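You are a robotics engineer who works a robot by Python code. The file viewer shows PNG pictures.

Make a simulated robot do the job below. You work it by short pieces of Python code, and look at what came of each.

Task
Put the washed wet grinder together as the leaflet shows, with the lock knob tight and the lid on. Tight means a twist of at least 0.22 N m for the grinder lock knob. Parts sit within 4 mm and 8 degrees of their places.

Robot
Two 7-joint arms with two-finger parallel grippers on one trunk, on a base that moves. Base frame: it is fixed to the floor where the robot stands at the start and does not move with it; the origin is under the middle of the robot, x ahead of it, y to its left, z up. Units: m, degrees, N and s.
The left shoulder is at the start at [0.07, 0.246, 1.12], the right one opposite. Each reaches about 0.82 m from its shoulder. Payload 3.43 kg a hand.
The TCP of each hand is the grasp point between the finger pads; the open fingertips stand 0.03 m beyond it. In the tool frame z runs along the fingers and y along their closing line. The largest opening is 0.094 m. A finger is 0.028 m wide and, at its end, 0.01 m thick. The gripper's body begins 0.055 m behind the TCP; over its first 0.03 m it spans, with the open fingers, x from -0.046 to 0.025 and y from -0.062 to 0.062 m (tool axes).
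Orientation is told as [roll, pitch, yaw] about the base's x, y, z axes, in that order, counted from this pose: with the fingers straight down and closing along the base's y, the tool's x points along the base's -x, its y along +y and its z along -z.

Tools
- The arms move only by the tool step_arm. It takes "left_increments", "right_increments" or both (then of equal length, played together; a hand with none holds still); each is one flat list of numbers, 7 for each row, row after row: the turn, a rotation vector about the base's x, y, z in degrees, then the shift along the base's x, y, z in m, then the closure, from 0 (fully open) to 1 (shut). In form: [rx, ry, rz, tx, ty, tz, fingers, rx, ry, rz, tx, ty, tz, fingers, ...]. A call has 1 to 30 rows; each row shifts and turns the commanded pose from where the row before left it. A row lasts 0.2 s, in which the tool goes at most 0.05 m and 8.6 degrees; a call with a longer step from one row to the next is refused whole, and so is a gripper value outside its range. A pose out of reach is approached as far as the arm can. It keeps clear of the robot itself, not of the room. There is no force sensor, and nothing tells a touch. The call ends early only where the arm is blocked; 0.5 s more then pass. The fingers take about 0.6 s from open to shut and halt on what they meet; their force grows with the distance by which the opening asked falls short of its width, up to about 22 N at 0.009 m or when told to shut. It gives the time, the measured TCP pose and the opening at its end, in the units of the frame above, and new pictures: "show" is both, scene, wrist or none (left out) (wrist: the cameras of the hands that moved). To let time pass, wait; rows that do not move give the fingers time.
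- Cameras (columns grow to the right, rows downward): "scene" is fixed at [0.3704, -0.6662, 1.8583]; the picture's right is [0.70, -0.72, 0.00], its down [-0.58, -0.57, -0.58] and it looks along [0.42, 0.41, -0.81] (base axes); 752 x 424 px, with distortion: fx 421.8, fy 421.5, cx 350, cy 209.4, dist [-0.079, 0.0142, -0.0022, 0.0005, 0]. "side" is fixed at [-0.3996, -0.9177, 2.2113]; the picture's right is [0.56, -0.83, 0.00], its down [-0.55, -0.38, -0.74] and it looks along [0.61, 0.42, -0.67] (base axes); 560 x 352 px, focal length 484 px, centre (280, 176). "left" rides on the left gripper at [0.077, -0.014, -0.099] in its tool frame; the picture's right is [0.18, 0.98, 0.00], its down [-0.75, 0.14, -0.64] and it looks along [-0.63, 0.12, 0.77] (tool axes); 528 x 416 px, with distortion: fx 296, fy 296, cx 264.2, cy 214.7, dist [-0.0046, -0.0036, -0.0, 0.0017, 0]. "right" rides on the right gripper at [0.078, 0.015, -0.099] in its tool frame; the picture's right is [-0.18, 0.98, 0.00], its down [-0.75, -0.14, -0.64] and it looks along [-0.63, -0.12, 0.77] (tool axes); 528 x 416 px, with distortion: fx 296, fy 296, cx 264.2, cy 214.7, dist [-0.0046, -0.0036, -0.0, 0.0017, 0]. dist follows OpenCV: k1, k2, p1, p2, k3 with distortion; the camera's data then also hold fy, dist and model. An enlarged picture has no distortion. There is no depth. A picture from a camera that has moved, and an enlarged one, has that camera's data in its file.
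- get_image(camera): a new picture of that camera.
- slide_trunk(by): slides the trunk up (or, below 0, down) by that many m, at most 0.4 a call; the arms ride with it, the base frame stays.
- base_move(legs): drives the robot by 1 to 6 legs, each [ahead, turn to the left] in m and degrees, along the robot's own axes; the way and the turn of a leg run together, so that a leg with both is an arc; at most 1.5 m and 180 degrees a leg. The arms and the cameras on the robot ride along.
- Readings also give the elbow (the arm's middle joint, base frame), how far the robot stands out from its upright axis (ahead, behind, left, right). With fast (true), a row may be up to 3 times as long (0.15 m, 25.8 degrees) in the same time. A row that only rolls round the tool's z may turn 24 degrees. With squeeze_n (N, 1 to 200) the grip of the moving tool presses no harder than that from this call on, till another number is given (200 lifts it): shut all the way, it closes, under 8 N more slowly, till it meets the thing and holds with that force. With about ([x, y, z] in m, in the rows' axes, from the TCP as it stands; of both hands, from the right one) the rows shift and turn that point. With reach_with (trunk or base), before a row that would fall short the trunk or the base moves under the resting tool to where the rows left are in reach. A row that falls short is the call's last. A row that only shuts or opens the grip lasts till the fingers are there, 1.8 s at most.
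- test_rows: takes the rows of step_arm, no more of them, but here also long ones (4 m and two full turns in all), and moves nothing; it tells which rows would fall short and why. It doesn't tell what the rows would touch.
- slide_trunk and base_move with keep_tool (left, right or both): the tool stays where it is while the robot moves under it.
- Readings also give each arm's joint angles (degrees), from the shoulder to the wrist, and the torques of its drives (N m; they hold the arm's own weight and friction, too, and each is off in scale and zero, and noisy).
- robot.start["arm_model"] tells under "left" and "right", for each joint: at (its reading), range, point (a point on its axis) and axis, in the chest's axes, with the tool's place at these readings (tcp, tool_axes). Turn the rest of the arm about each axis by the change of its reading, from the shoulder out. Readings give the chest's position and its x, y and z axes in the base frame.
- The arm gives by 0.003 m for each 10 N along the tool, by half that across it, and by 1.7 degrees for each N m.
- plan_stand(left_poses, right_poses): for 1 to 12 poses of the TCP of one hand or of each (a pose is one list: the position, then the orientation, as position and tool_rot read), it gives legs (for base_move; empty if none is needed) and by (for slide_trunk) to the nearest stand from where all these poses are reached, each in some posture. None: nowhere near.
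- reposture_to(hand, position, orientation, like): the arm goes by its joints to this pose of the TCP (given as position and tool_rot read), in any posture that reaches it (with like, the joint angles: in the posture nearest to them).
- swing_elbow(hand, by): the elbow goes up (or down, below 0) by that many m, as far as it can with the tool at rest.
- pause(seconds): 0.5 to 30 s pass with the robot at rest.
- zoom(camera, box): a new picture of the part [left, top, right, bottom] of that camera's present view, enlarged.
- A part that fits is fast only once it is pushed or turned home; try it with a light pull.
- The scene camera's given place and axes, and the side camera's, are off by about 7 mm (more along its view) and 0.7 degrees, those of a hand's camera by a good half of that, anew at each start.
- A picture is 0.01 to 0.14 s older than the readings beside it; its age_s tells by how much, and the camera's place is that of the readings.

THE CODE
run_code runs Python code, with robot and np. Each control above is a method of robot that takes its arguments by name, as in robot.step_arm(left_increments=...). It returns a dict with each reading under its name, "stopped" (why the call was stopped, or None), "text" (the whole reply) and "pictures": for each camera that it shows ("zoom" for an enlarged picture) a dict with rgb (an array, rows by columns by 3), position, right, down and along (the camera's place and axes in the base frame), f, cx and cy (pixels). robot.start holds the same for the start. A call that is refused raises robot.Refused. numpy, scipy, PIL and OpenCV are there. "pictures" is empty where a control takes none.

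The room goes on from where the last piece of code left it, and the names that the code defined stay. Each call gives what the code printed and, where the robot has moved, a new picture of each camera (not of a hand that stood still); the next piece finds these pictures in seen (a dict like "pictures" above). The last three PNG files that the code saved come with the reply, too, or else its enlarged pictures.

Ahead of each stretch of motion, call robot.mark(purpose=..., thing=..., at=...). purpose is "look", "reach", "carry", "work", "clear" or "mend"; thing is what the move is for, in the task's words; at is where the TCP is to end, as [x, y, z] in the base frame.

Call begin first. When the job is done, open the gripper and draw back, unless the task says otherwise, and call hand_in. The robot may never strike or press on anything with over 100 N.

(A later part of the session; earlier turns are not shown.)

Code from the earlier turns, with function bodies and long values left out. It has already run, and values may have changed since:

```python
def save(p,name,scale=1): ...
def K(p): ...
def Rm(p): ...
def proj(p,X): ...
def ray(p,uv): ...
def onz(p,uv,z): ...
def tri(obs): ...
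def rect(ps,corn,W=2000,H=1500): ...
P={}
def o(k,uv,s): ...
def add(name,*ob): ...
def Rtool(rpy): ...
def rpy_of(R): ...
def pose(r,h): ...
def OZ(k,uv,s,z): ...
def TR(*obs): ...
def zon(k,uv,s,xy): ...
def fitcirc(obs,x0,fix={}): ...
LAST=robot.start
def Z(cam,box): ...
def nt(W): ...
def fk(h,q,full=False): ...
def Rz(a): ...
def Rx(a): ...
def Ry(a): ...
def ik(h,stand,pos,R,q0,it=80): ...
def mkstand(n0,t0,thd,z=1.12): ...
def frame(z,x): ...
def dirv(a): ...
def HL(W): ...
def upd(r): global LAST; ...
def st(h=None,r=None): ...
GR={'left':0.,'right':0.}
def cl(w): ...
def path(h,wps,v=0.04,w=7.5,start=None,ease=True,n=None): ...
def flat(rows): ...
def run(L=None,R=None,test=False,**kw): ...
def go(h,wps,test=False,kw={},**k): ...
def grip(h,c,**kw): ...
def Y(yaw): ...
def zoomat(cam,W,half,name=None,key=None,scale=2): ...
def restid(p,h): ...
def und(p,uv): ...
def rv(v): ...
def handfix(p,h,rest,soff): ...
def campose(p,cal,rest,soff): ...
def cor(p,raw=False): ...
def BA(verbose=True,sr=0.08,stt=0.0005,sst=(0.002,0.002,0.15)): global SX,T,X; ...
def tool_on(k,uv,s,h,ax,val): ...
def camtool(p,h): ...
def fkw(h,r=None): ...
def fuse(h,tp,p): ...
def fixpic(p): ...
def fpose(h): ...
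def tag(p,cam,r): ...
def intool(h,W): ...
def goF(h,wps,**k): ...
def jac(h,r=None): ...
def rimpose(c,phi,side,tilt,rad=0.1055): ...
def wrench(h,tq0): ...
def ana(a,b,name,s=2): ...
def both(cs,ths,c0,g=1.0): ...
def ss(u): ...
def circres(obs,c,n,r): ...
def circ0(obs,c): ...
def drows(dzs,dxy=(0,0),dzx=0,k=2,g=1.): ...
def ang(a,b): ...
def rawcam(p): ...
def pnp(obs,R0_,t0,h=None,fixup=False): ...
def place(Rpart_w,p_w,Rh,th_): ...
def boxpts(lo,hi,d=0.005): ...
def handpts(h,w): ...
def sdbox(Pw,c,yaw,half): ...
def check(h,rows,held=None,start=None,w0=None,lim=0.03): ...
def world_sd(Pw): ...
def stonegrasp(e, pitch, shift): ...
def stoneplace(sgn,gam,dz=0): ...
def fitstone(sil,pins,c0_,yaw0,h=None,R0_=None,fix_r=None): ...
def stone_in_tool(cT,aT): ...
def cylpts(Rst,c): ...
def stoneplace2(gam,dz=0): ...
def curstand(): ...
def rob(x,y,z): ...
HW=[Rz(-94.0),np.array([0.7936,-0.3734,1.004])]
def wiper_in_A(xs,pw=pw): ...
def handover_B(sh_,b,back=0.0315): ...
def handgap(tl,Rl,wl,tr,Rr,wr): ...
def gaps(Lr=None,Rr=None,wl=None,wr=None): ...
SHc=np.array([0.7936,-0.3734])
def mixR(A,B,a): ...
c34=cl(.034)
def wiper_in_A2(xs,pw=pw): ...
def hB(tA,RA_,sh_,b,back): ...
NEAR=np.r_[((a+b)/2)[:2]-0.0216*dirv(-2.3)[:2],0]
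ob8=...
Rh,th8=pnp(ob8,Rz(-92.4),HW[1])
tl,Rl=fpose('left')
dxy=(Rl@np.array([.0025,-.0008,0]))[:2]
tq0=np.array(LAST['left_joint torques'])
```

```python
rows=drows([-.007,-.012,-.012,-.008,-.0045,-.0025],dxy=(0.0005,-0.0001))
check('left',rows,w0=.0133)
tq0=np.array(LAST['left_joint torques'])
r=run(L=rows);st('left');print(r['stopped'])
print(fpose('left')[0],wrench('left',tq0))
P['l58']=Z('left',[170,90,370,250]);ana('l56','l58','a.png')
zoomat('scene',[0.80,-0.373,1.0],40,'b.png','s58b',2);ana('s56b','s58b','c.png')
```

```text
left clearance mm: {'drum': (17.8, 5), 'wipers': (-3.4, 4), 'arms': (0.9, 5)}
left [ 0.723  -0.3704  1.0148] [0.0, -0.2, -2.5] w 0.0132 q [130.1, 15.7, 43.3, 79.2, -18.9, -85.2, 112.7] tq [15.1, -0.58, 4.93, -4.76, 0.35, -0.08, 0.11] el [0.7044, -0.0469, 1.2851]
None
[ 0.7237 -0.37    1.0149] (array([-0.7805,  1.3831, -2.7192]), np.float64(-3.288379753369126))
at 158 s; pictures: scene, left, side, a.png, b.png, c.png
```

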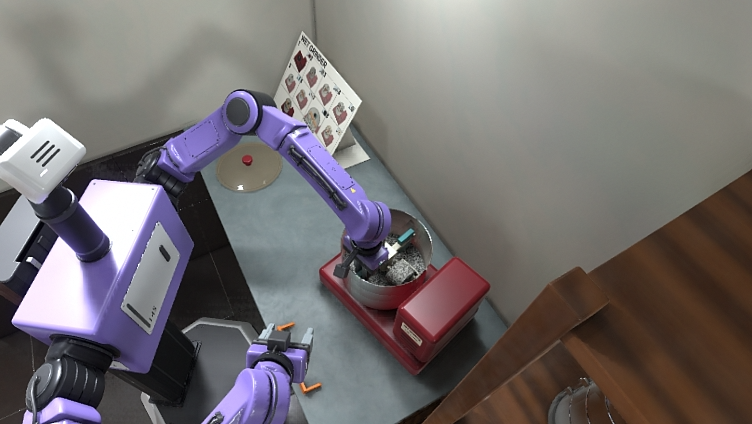

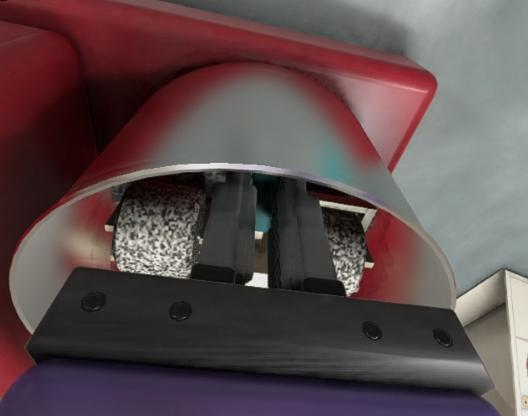

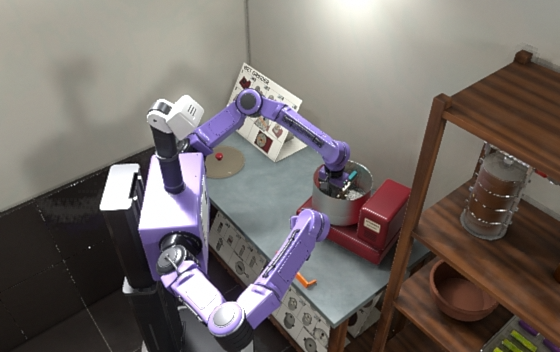

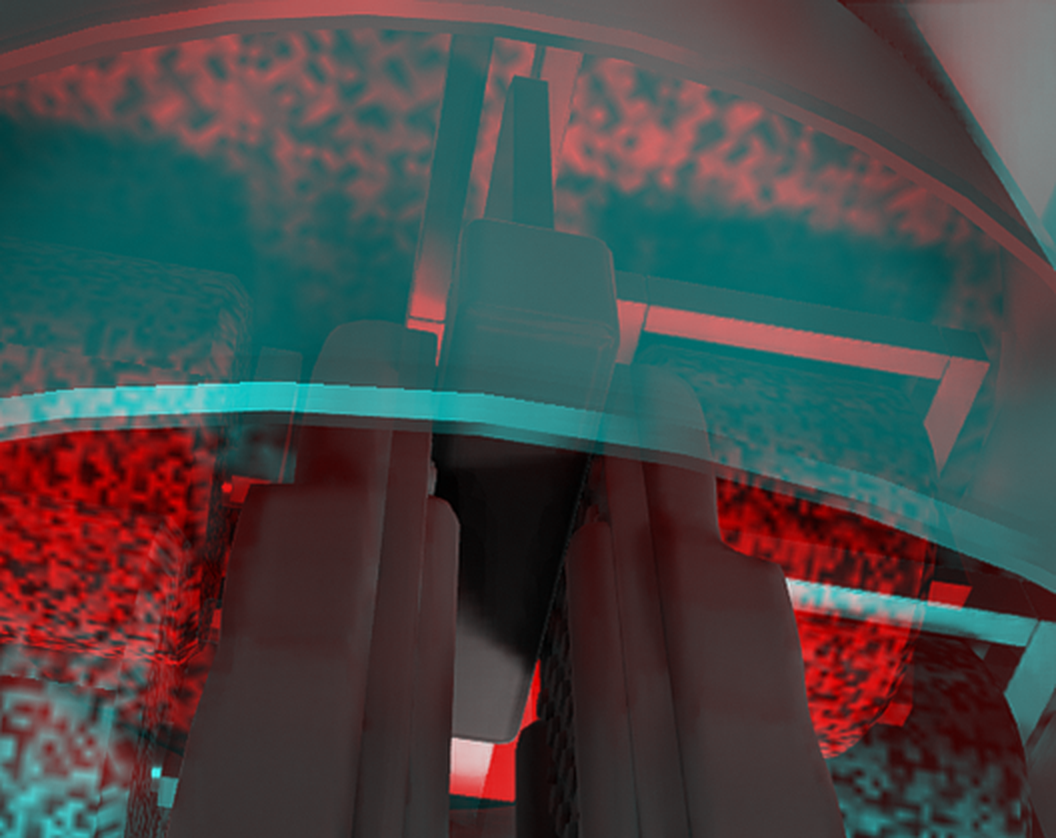

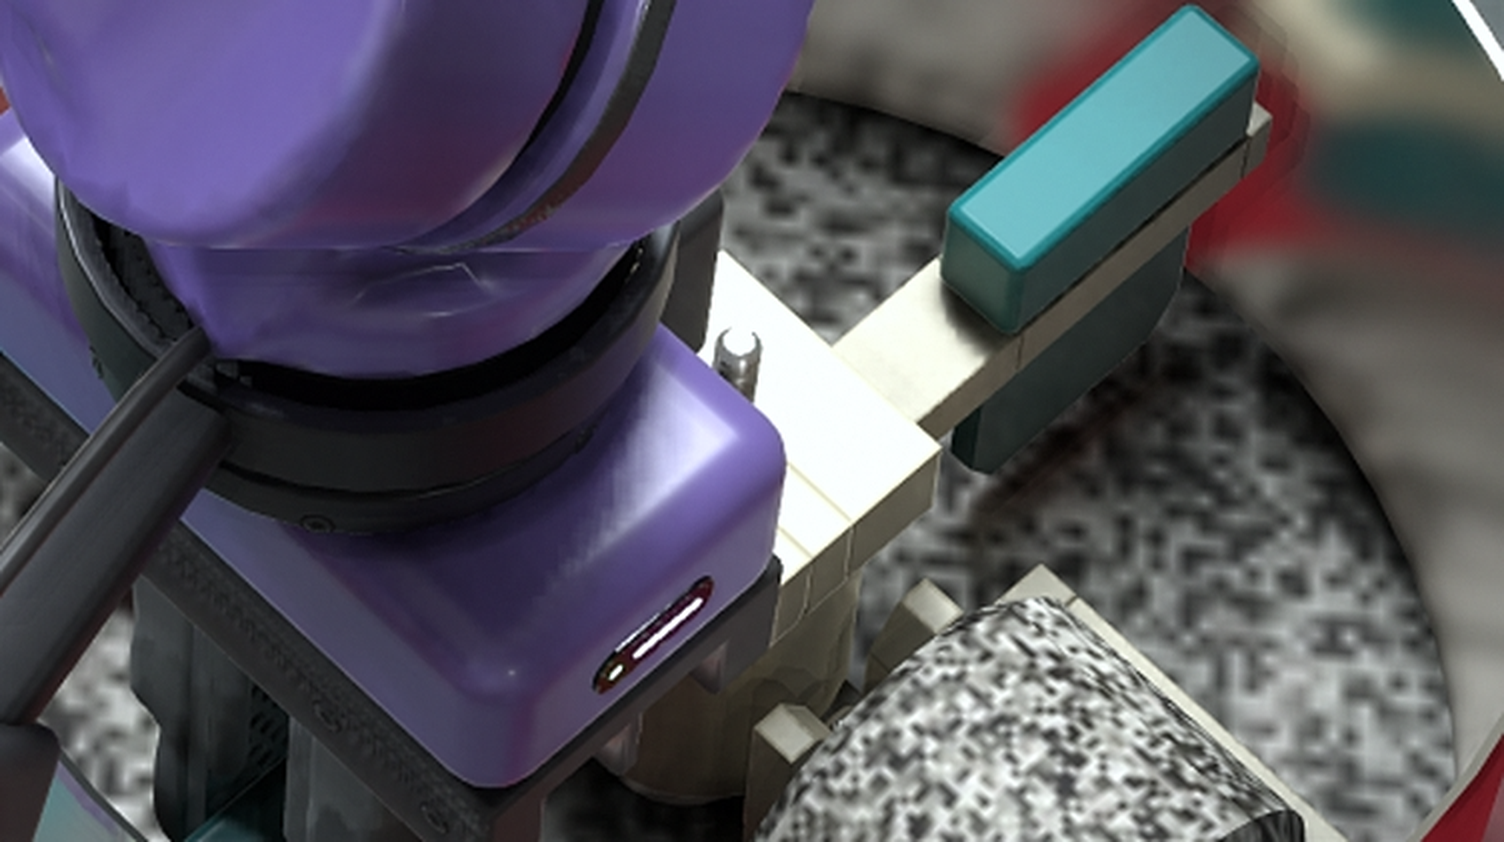

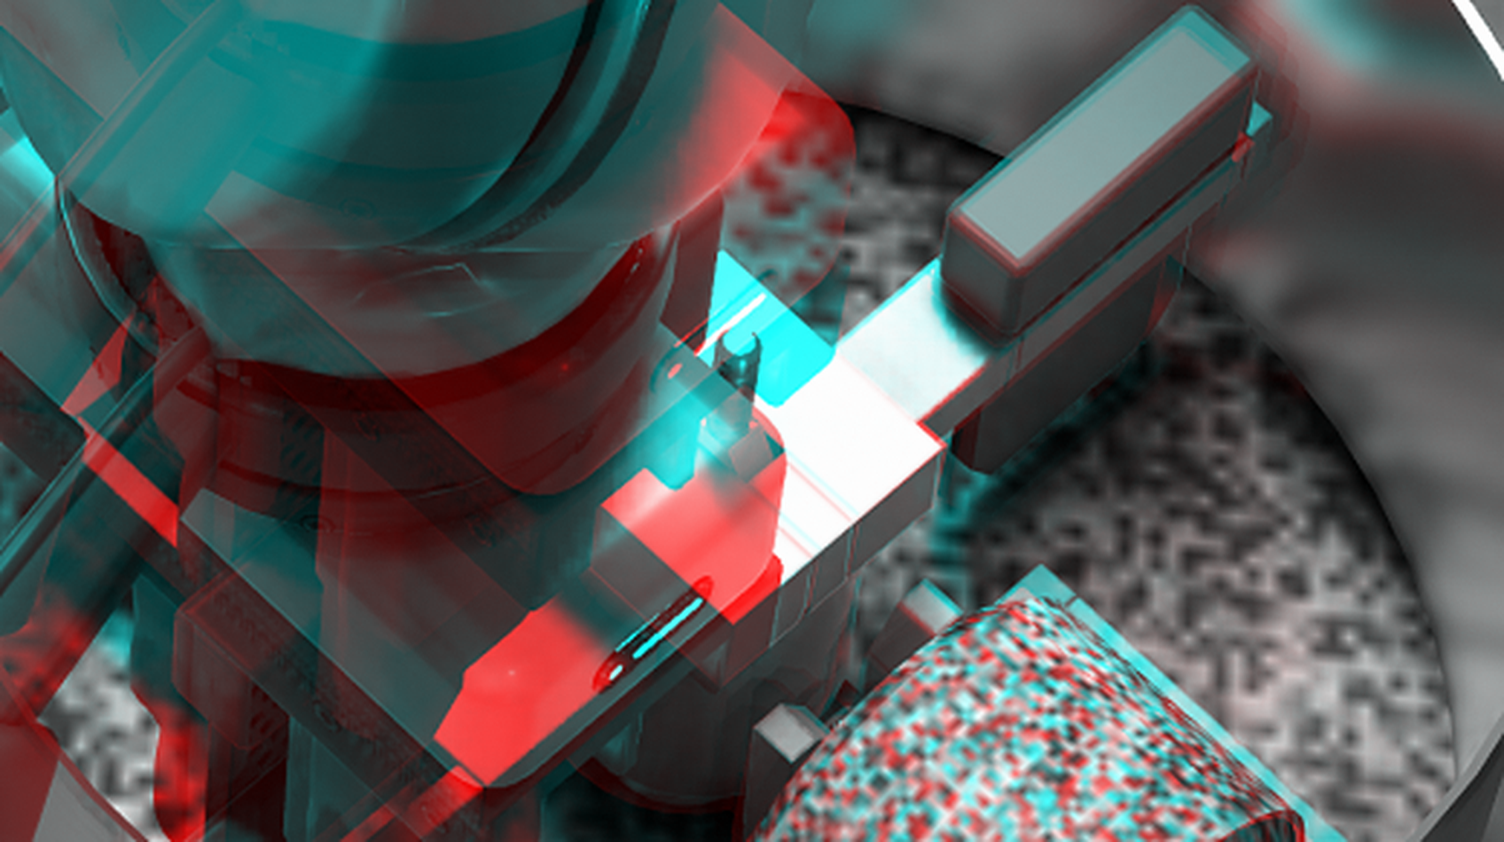

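```python
zoomat('scene',[NEAR[0]+.01,NEAR[1],1.0],28,'b.png','s58',2)
zoomat('side',[0.78,-0.373,1.0],28,'a.png','d58',2)
P['l58c']=Z('left',[90,150,400,394]);save(P['l58c'],'c.png',2)
```

```text
at 158 s; pictures: b.png, a.png, c.png
```

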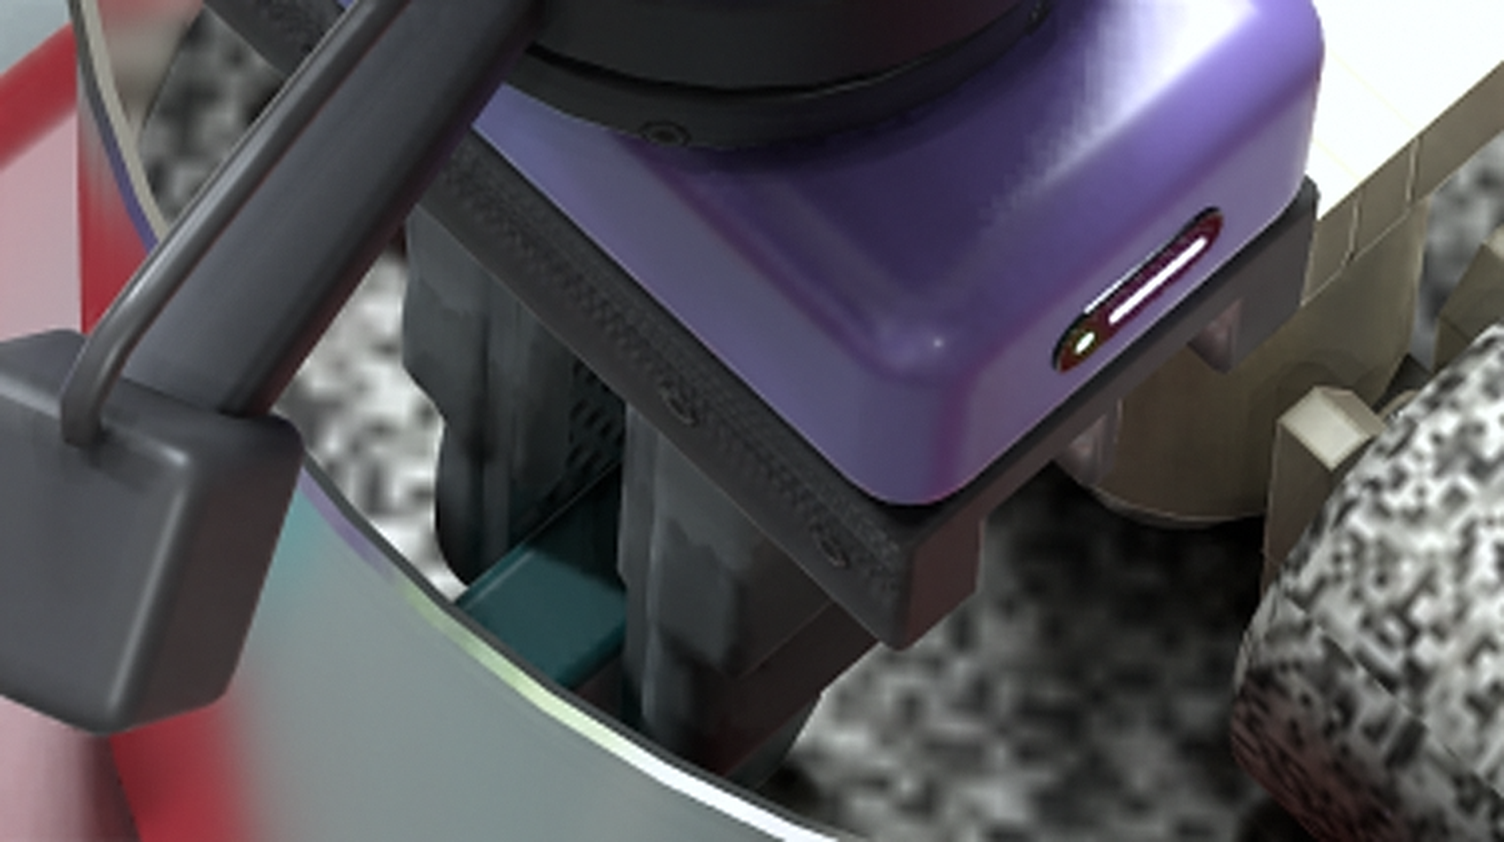

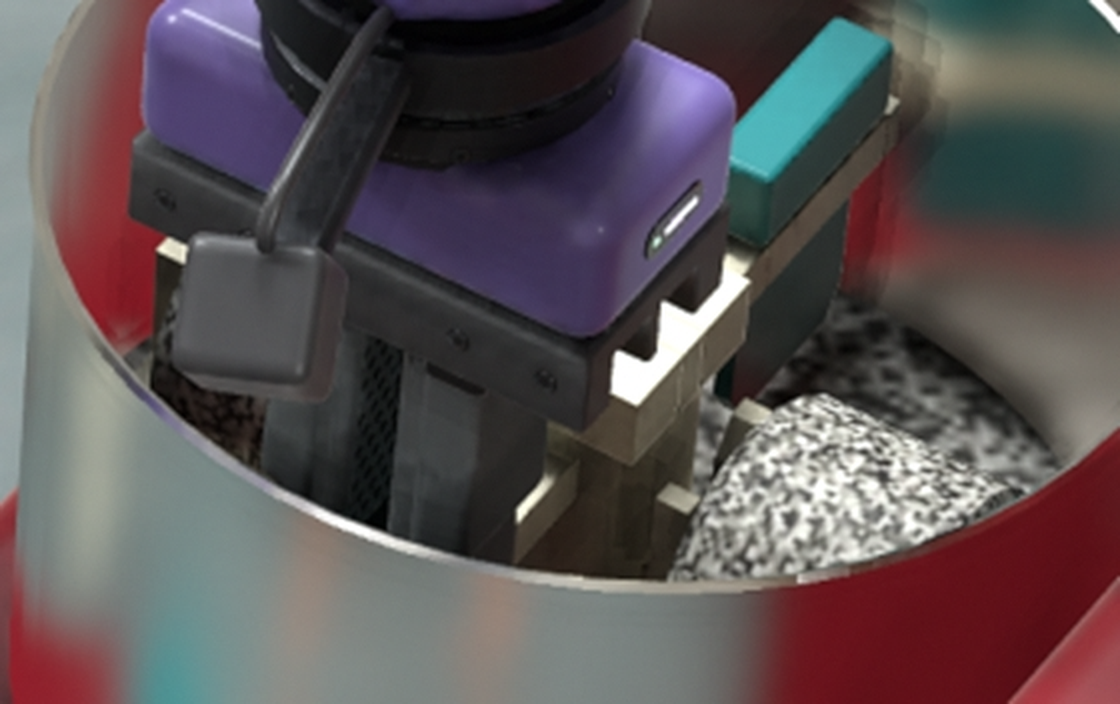

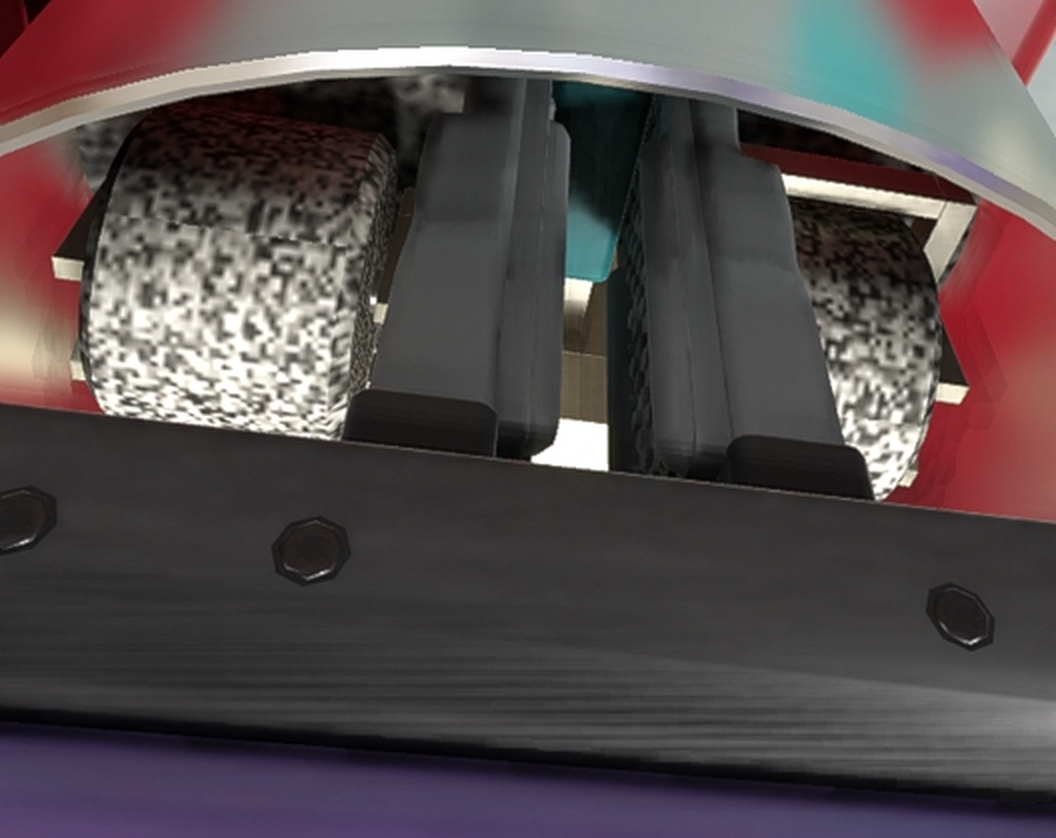

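```python
ob9=[('s58b',(938,447),2,(20,20,0)),('s58b',(722,250),2,(-20,20,0)),('s58b',(1271,117),2,(7.85,98.9,-22.3)),
('d58',(750,280),2,(20,20,0)),('d58',(638,405),2,(20,-20,0)),('d58',(900,99),2,(7.85,98.9,-22.3))]
Rh,th9=pnp(ob9,Rz(-92.4),HW[1]);print(Rh[:,2])
for m in[(0,-50,-22.3),(0,-72,-22.3),(0,-94,-22.3),(0,72,-22.3)]: w=Rh@np.array(m)/1000+th9;print(m,w,intool('left',w).round(1))
print(TR(o('s58b',(1271,117),2),o('d58',(900,99),2)),TR(o('s58b',(938,447),2),o('d58',(750,280),2)))
```

```text
pnp res mm 0.32 rot [ 0.32 -2.47 -0.63] t [ 792.5 -373.6 1005. ]
[-0.0431 -0.0054  0.9991]
(0, -50, -22.3) [ 0.7436 -0.3708  0.9805] [-19.8   0.   34.4]
(0, -72, -22.3) [ 0.7216 -0.3697  0.9796] [ 2.2  0.2 35.3]
(0, -94, -22.3) [ 0.6997 -0.3685  0.9787] [24.2  0.5 36.1]
(0, 72, -22.3) [ 0.8653 -0.3773  0.9858] [-141.7   -1.2   29.6]
(array([ 0.8916, -0.3866,  0.9871]), [0.00013927913878737004, 0.00013927913878725815]) (array([ 0.8112, -0.3945,  1.0057]), [0.00010767379832551985, 0.00010767379832552369])
at 158 s; pictures: none, as the robot has not moved
```

```python
tq0=np.array(LAST['left_joint torques'])
r=run(L=drows([-.0012,-.0012,-.0008],dxy=(-0.0009,0.0001)));st('left');print(r['stopped'])
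print(fpose('left')[0],wrench('left',tq0))
P['l59']=Z('left',[170,90,370,250]);ana('l58','l59','a.png')
zoomat('scene',[0.80,-0.373,1.0],40,None,'s59b',2);ana('s58b','s59b','c.png')
```

```text
left [ 0.7223 -0.37    1.0139] [0.0, -0.5, -2.5] w 0.0133 q [130.1, 15.4, 43.2, 79.3, -19.1, -85.0, 112.8] tq [13.76, -1.79, 4.42, -3.34, 0.65, 0.31, 0.12] el [0.7022, -0.0489, 1.2901]
None
[ 0.7227 -0.37    1.0134] (array([-1.9096,  0.1214, -3.0823]), np.float64(-3.3734562282058134))
at 158 s; pictures: scene, side, a.png, c.png
```

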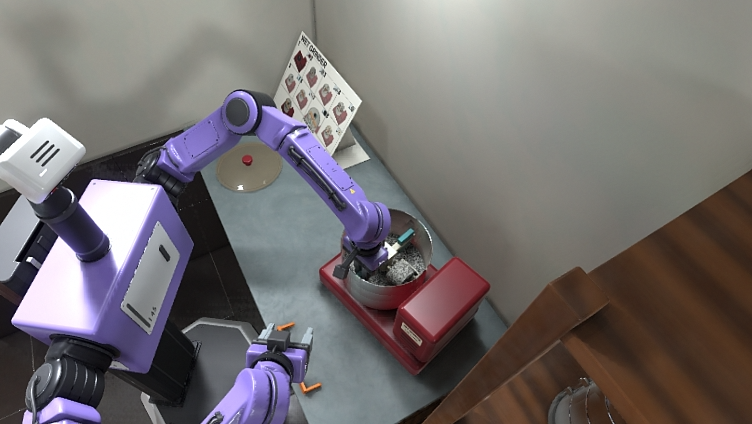

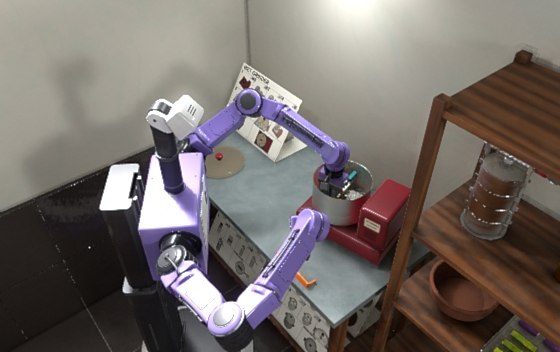

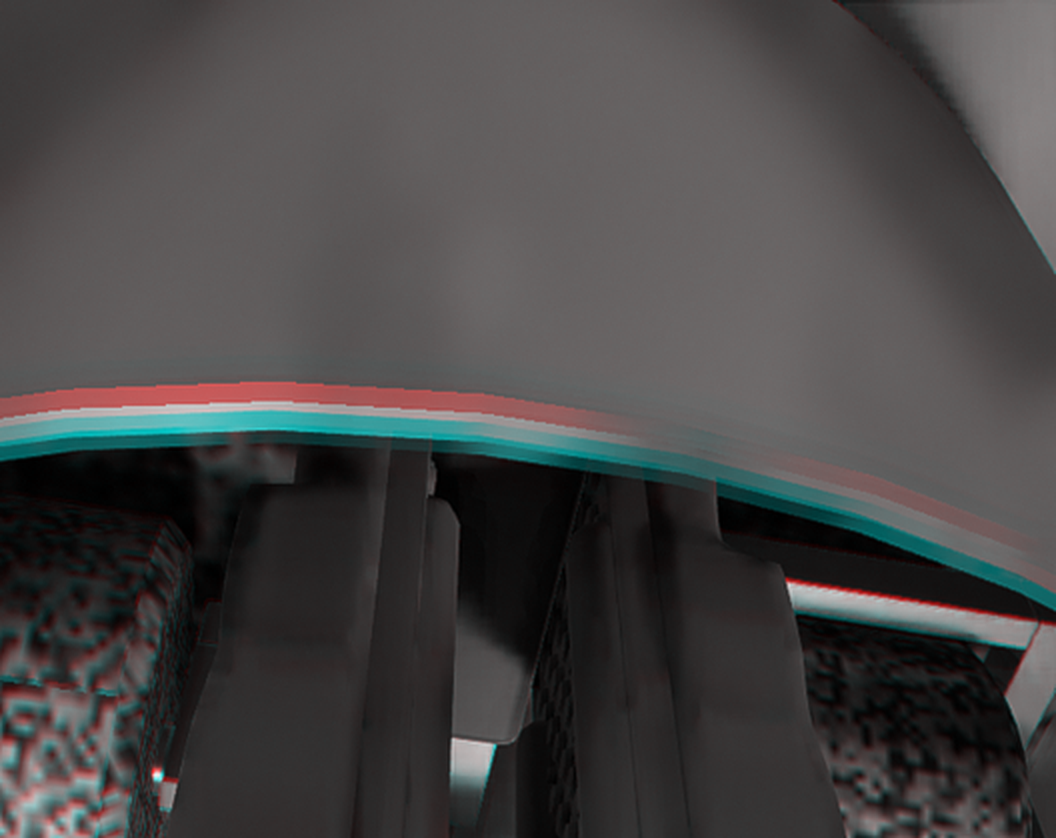

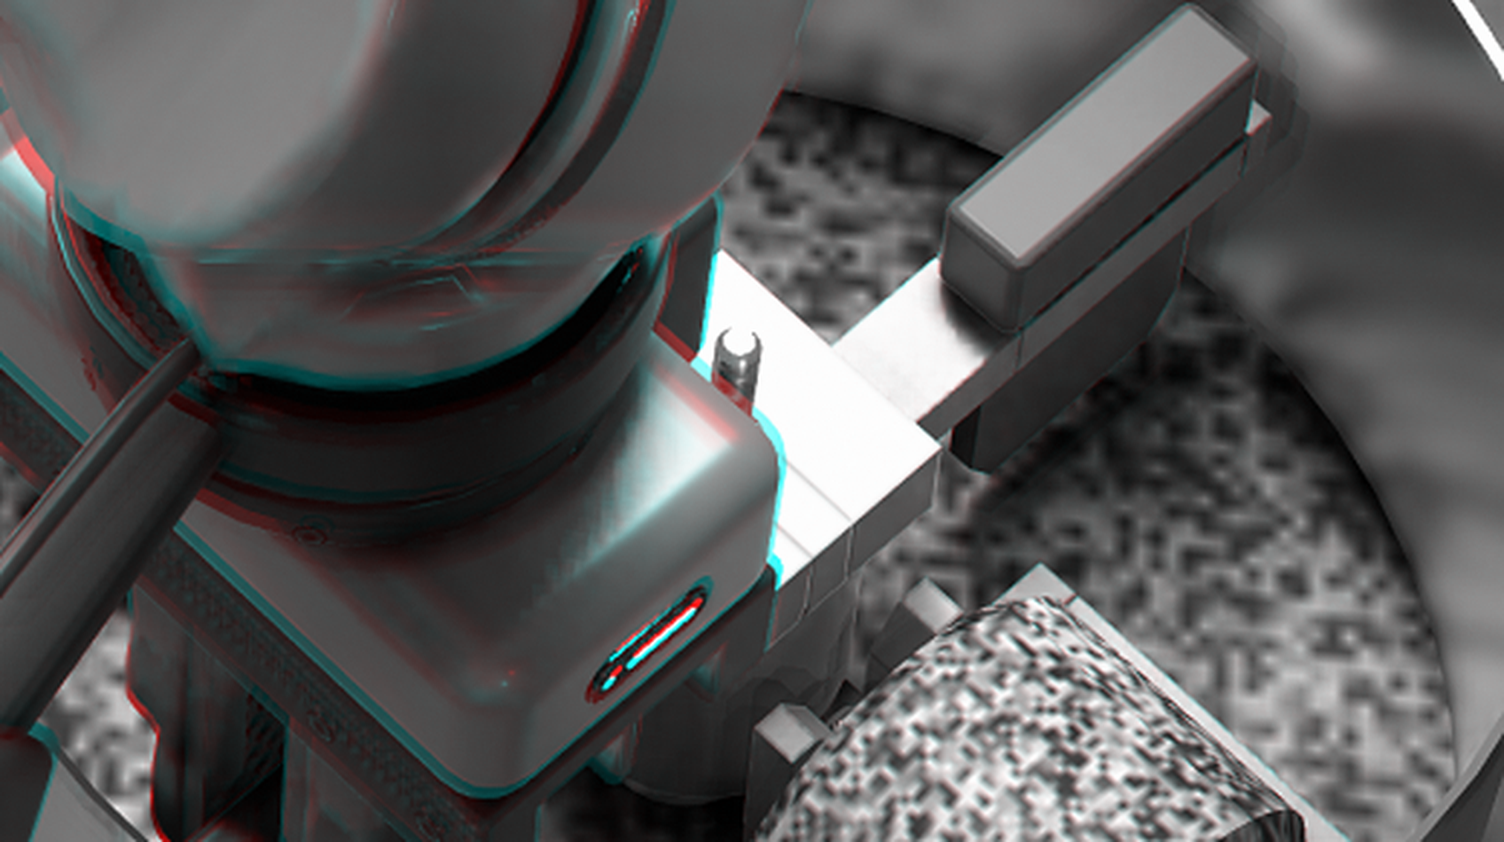

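```python
tl,Rl=fpose('left')
rows=[[0,0,0,0,0,.002,c34]]+[[0,0,0,0,0,0.002,c34]]
GR['left']=c34
rows+=path('left',[(tl+[0,0,.04],None,None),([0.775,-0.345,1.10],Y(-8),None)],v=0.03,start=(tl+[0,0,.002],Rl))
GR['left']=1.0
check('left',rows,start=(tl,Rl),w0=.0133);run(L=rows,test=True)
robot.mark(purpose='clear',thing='wiper',at=[0.775,-0.345,1.10])
r=run(L=rows);st('left');print(r['stopped'])
zoomat('scene',[0.775,SHc[1],0.995],45,'a.png','s60',2)
zoomat('side',[0.78,-0.373,1.0],28,'b.png','d60',2)
P['l60']=Z('left',[110,0,400,228]);save(P['l60'],'c.png',2)
```

```text
left clearance mm: {'drum': (14.2, 0), 'arms': (1.9, 0), 'wipers': (1.2, 0)}
8 rows: every row is in reach
left [ 0.7746 -0.3448  1.098 ] [0.0, 0.5, -8.0] w 0.0345 q [134.1, 21.1, 45.6, 71.5, -11.6, -101.7, 106.3] tq [17.09, -1.13, 5.39, -5.12, 0.11, 0.09, 0.06] el [0.7163, -0.0174, 1.305]
None
at 161 s; pictures: scene, left, side, a.png, b.png, c.png
```

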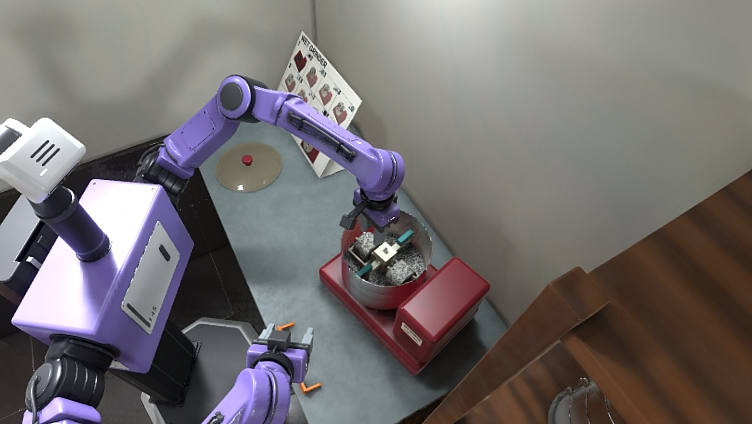

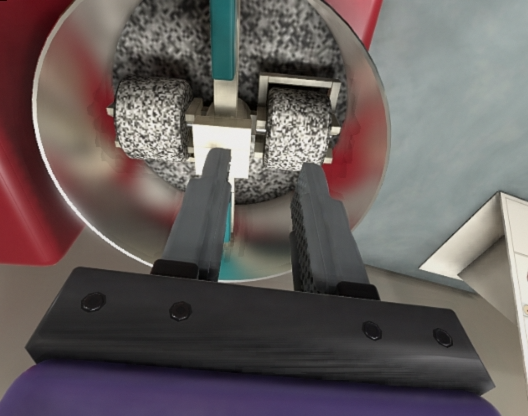

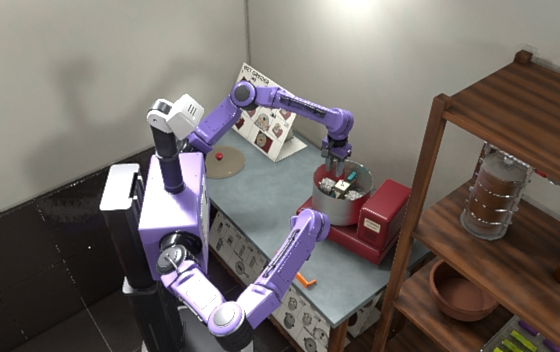

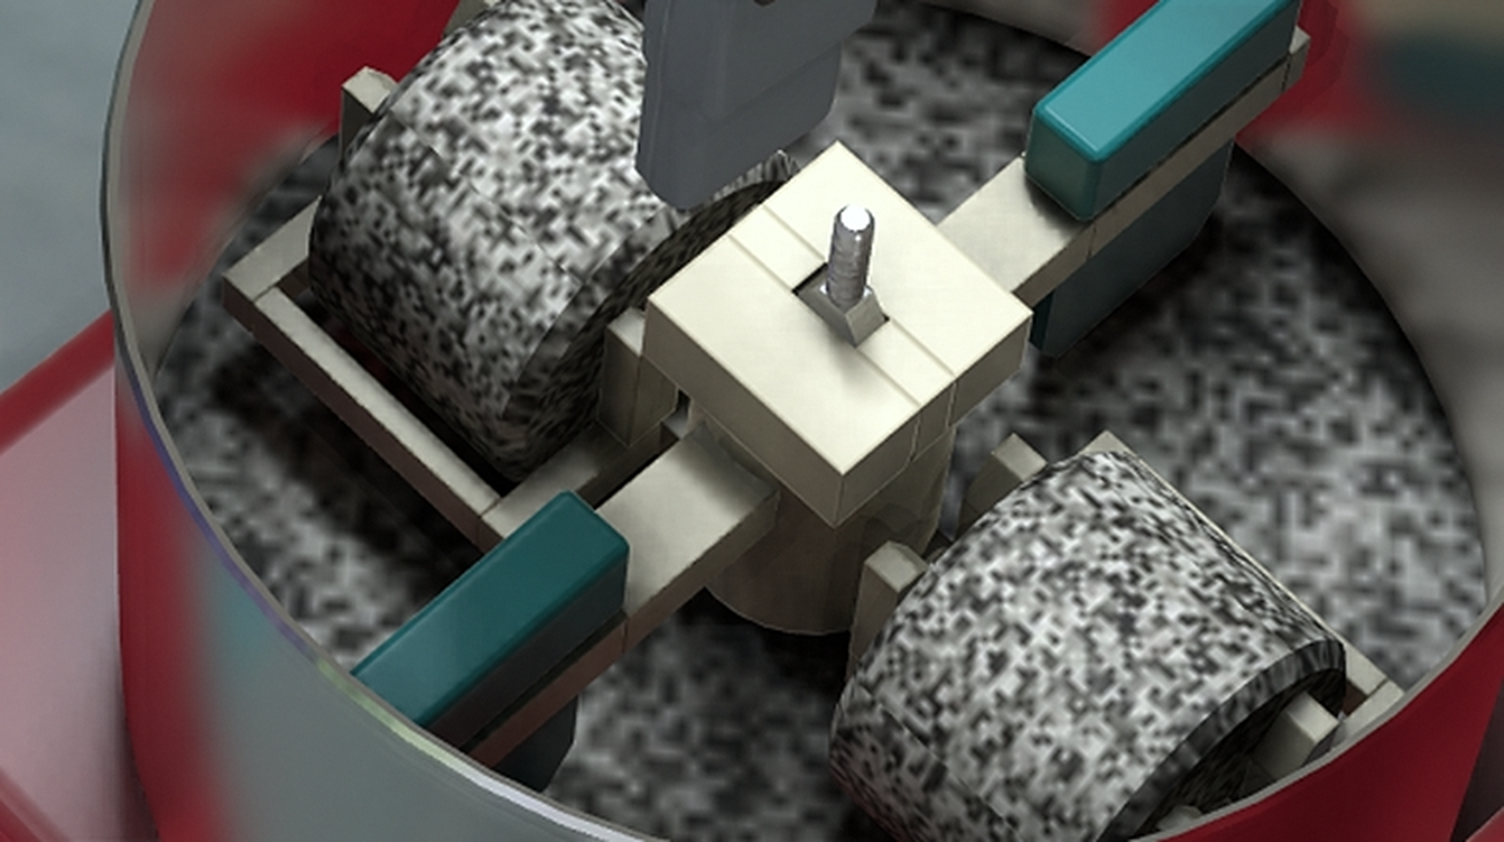

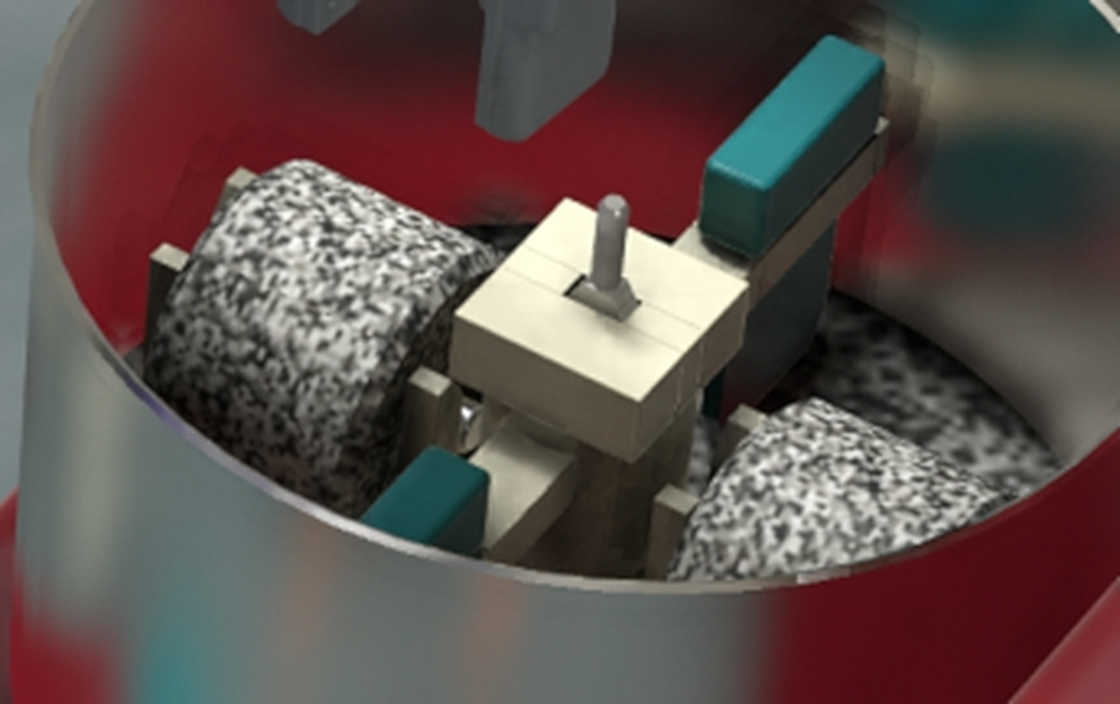

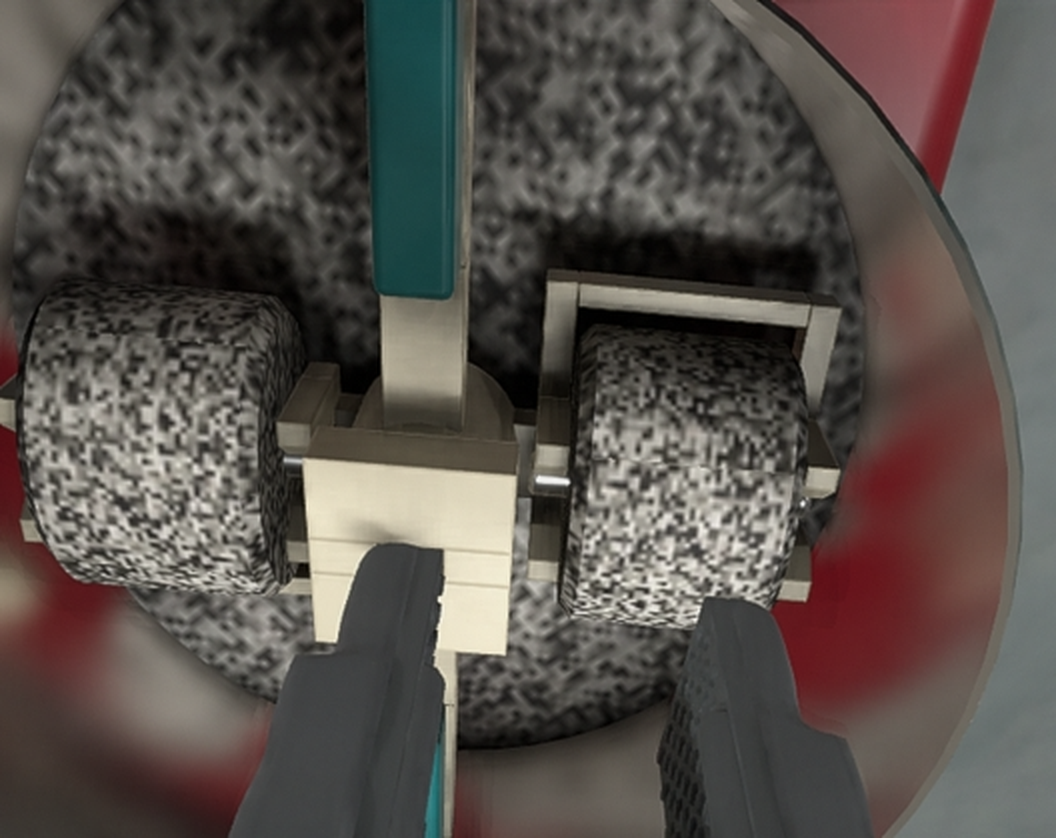

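```python
ob10=[('s60',(1033,314),2,(20,20,0)),('s60',(838,139),2,(-20,20,0)),('s60',(649,299),2,(-20,-20,0)),('s60',(842,475),2,(20,-20,0)),('s60',(1310,38),2,(7.85,98.9,-22.3)),('s60',(626,620),2,(7.85,-50,-22.3)),
('d60',(748,284),2,(20,20,0)),('d60',(641,402),2,(20,-20,0)),('d60',(455,314),2,(-20,-20,0)),('d60',(567,198),2,(-20,20,0)),('d60',(889,121),2,(7.85,98.9,-22.3)),
('l60',(303,459),2,(20,-20,0)),('l60',(517,471),2,(-20,-20,0)),('l60',(505,654),2,(-20,20,0)),('l60',(316,640),2,(20,20,0))]
Rh,th10=pnp(ob10,Rz(-92.4),HW[1]);print(Rh[:,2],np.degrees(np.arctan2(Rh[1,0],Rh[0,0])))
inH=lambda w:(Rh.T@(w-th10)*1000).round(1)
for n,ob in {'near head a':[('s60',(625,543)),('d60',(487,476)),('l60',(377,293))],'near head b':[('s60',(570,493)),('d60',(435,448)),('l60',(449,297))],
 'far head':[('s60',(1095,156)),('d60',(762,189))],'far head2':[('s60',(1038,105)),('d60',(708,162))],
 'postN1':[('s60',(343,86)),('d60',(149,256)),('l60',(840,468))],'frame':[('s60',(224,273)),('l60',(841,310))]}.items():
    r=TR(*[o(k,u,2) for k,u in ob]);print(n,r[0],inH(r[0]),np.round(max(r[1])*1000,2))
zoomat('scene',[0.49,-0.355,0.83],60,'a.png','s60bar',2)
zoomat('side',[0.49,-0.355,0.83],40,'b.png','d60bar',2)
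save(P['l38b'],'c.png',2)
```

```text
pnp res mm 0.94 rot [0.53 0.65 0.13] t [ 793.3 -373.5 1004.1]
[ 0.0114 -0.0092  0.9999] -92.27711113823531
near head a [ 0.744  -0.3769  1.0002] [  5.4 -49.   -4.4] 0.77
near head b [ 0.7447 -0.3651  0.9998] [ -6.4 -48.8  -4.9] 0.23
far head [ 0.8417 -0.3816  0.9989] [ 6.2 48.8 -4.5] 0.07
far head2 [ 0.8422 -0.3698  0.9995] [-5.6 48.8 -4. ] 0.0
postN1 [ 0.7814 -0.2842  0.978 ] [-88.5 -15.2 -27. ] 0.25
frame [ 0.7573 -0.2827  0.9484] [-88.7 -38.9 -56.9] 0.28
at 161 s; pictures: a.png, b.png, c.png
```

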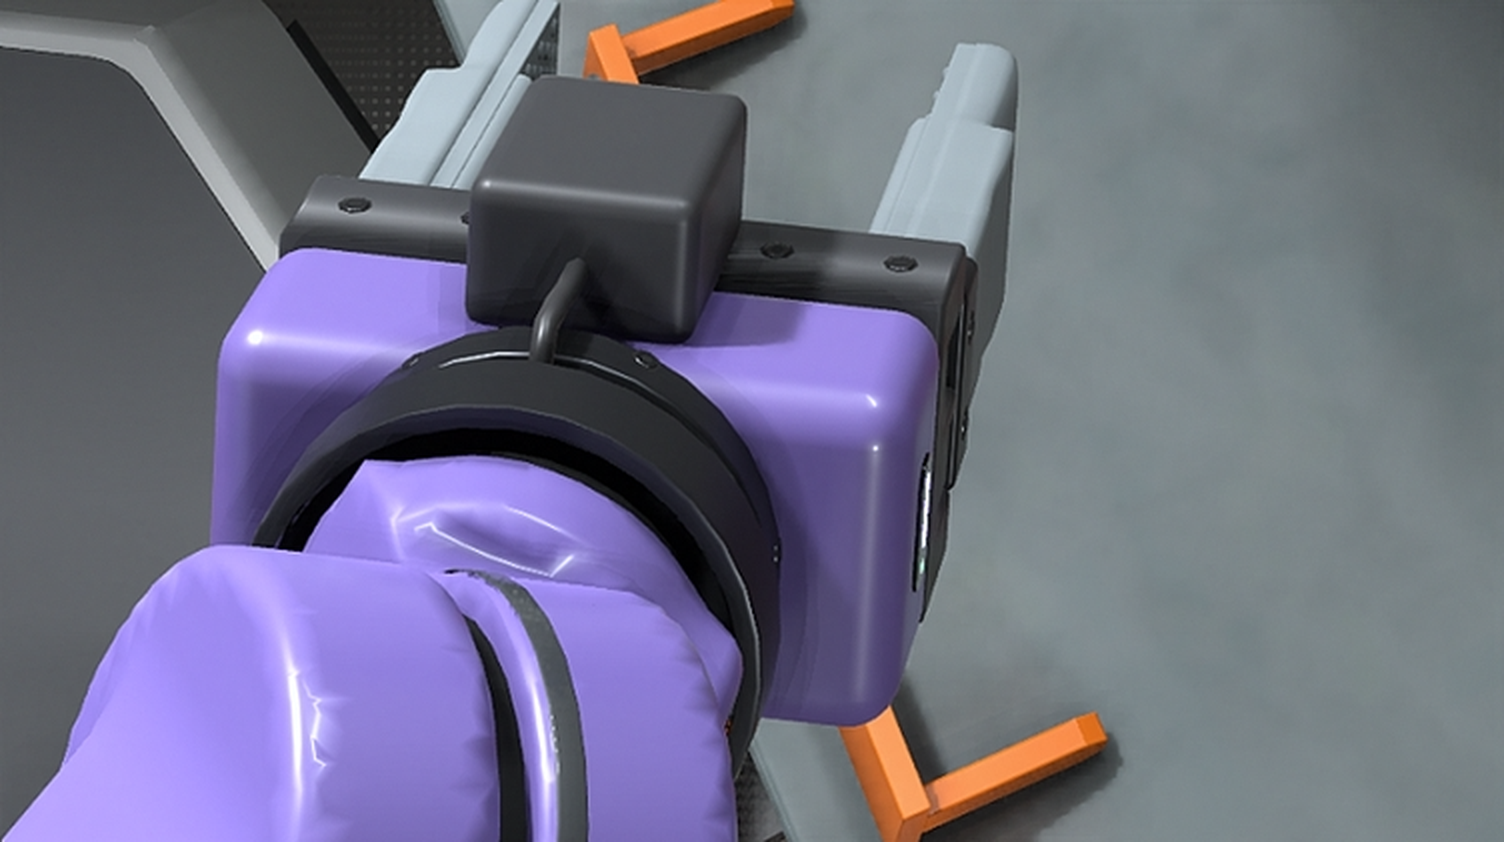

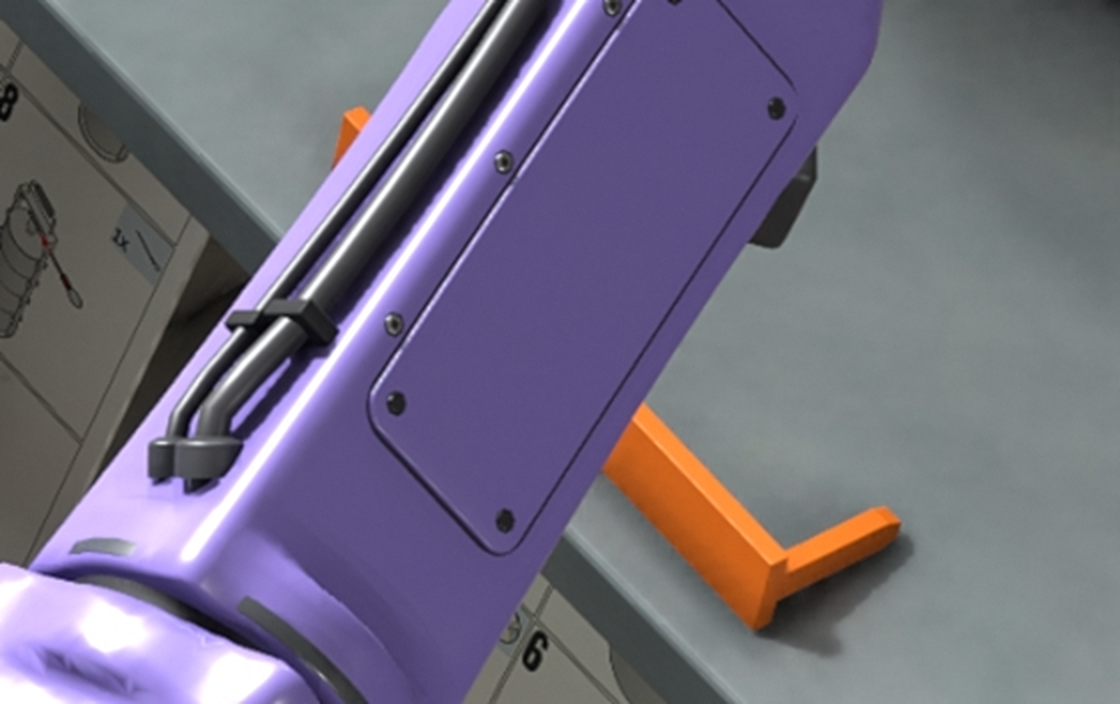

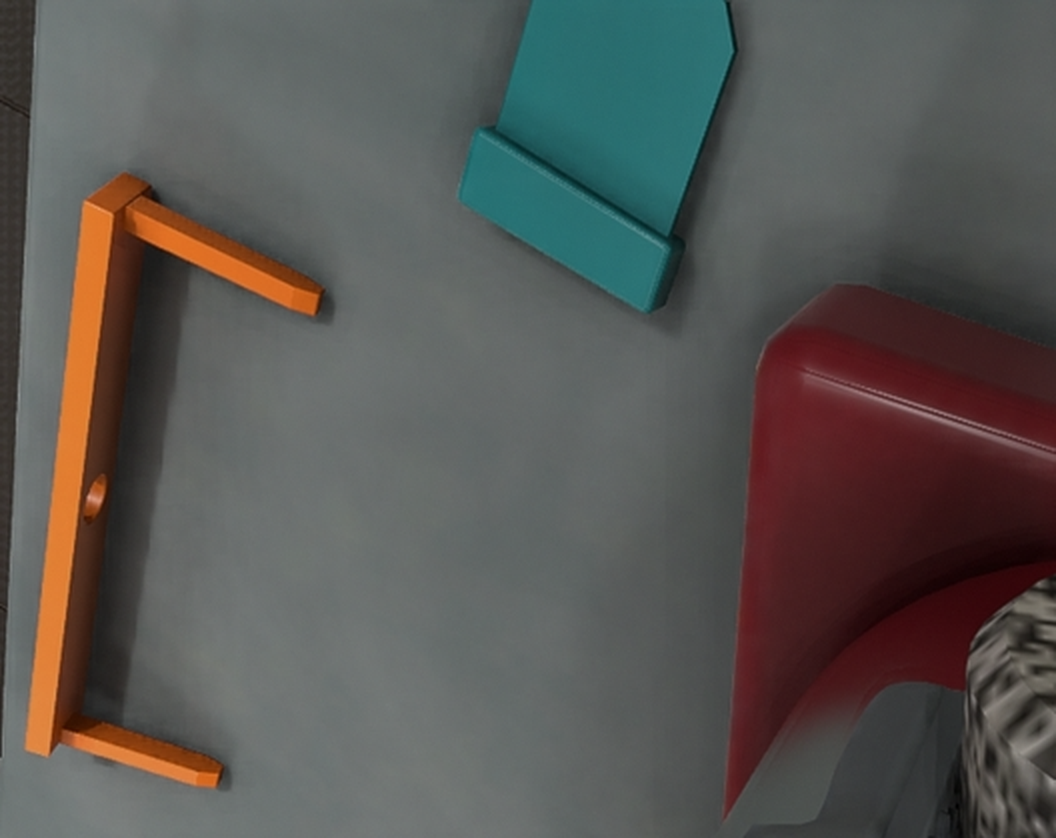

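```python
HW=(Rz(-92.3),np.array([0.7935,-0.3735,1.004]))
B={'NO':[('l38b',(83,202)),('s60bar',(588,36)),('d60bar',(345,112))],'NL':[('l38b',(113,213)),('s60bar',(614,25)),('d60bar',(362,106))],
'SO':[('l38b',(25,748)),('s60bar',(901,823)),('d60bar',(771,566))],'SL':[('l38b',(50,755)),('s60bar',(930,811)),('d60bar',(786,553))],
'St1':[('l38b',(222,767)),('s60bar',(1096,712)),('d60bar',(886,506))],'St2':[('l38b',(217,788)),('s60bar',(1107,737)),('d60bar',(901,521))]}
BW={}
for n,ob in B.items():
    r=TR(*[o(k,u,2) for k,u in ob]);BW[n]=r[0];print(n,r[0],np.round(np.array(r[1])*1000,2))
print(np.linalg.norm(BW['NO']-BW['SO']),np.linalg.norm(BW['NL']-BW['NO']),np.linalg.norm(BW['SL']-BW['SO']))
for k,n in(('r5_bar','a.png'),('s_bar','b.png'),('r_bar','c.png')): save(P[k],n,2)
```

```text
NO [ 0.5134 -0.2721  0.8449] [0.66 0.48 0.52]
NL [ 0.5188 -0.2735  0.8431] [0.95 0.43 0.56]
SO [ 0.4553 -0.4381  0.8437] [0.49 0.26 0.47]
SL [ 0.461  -0.4396  0.8427] [0.46 0.94 0.76]
St1 [ 0.4986 -0.4455  0.8236] [1.29 0.64 0.92]
St2 [ 0.4965 -0.4517  0.8257] [0.25 0.19 0.18]
0.1759324660751525 0.0058866370598464265 0.0059791919923441765
at 161 s; pictures: a.png, b.png, c.png
```

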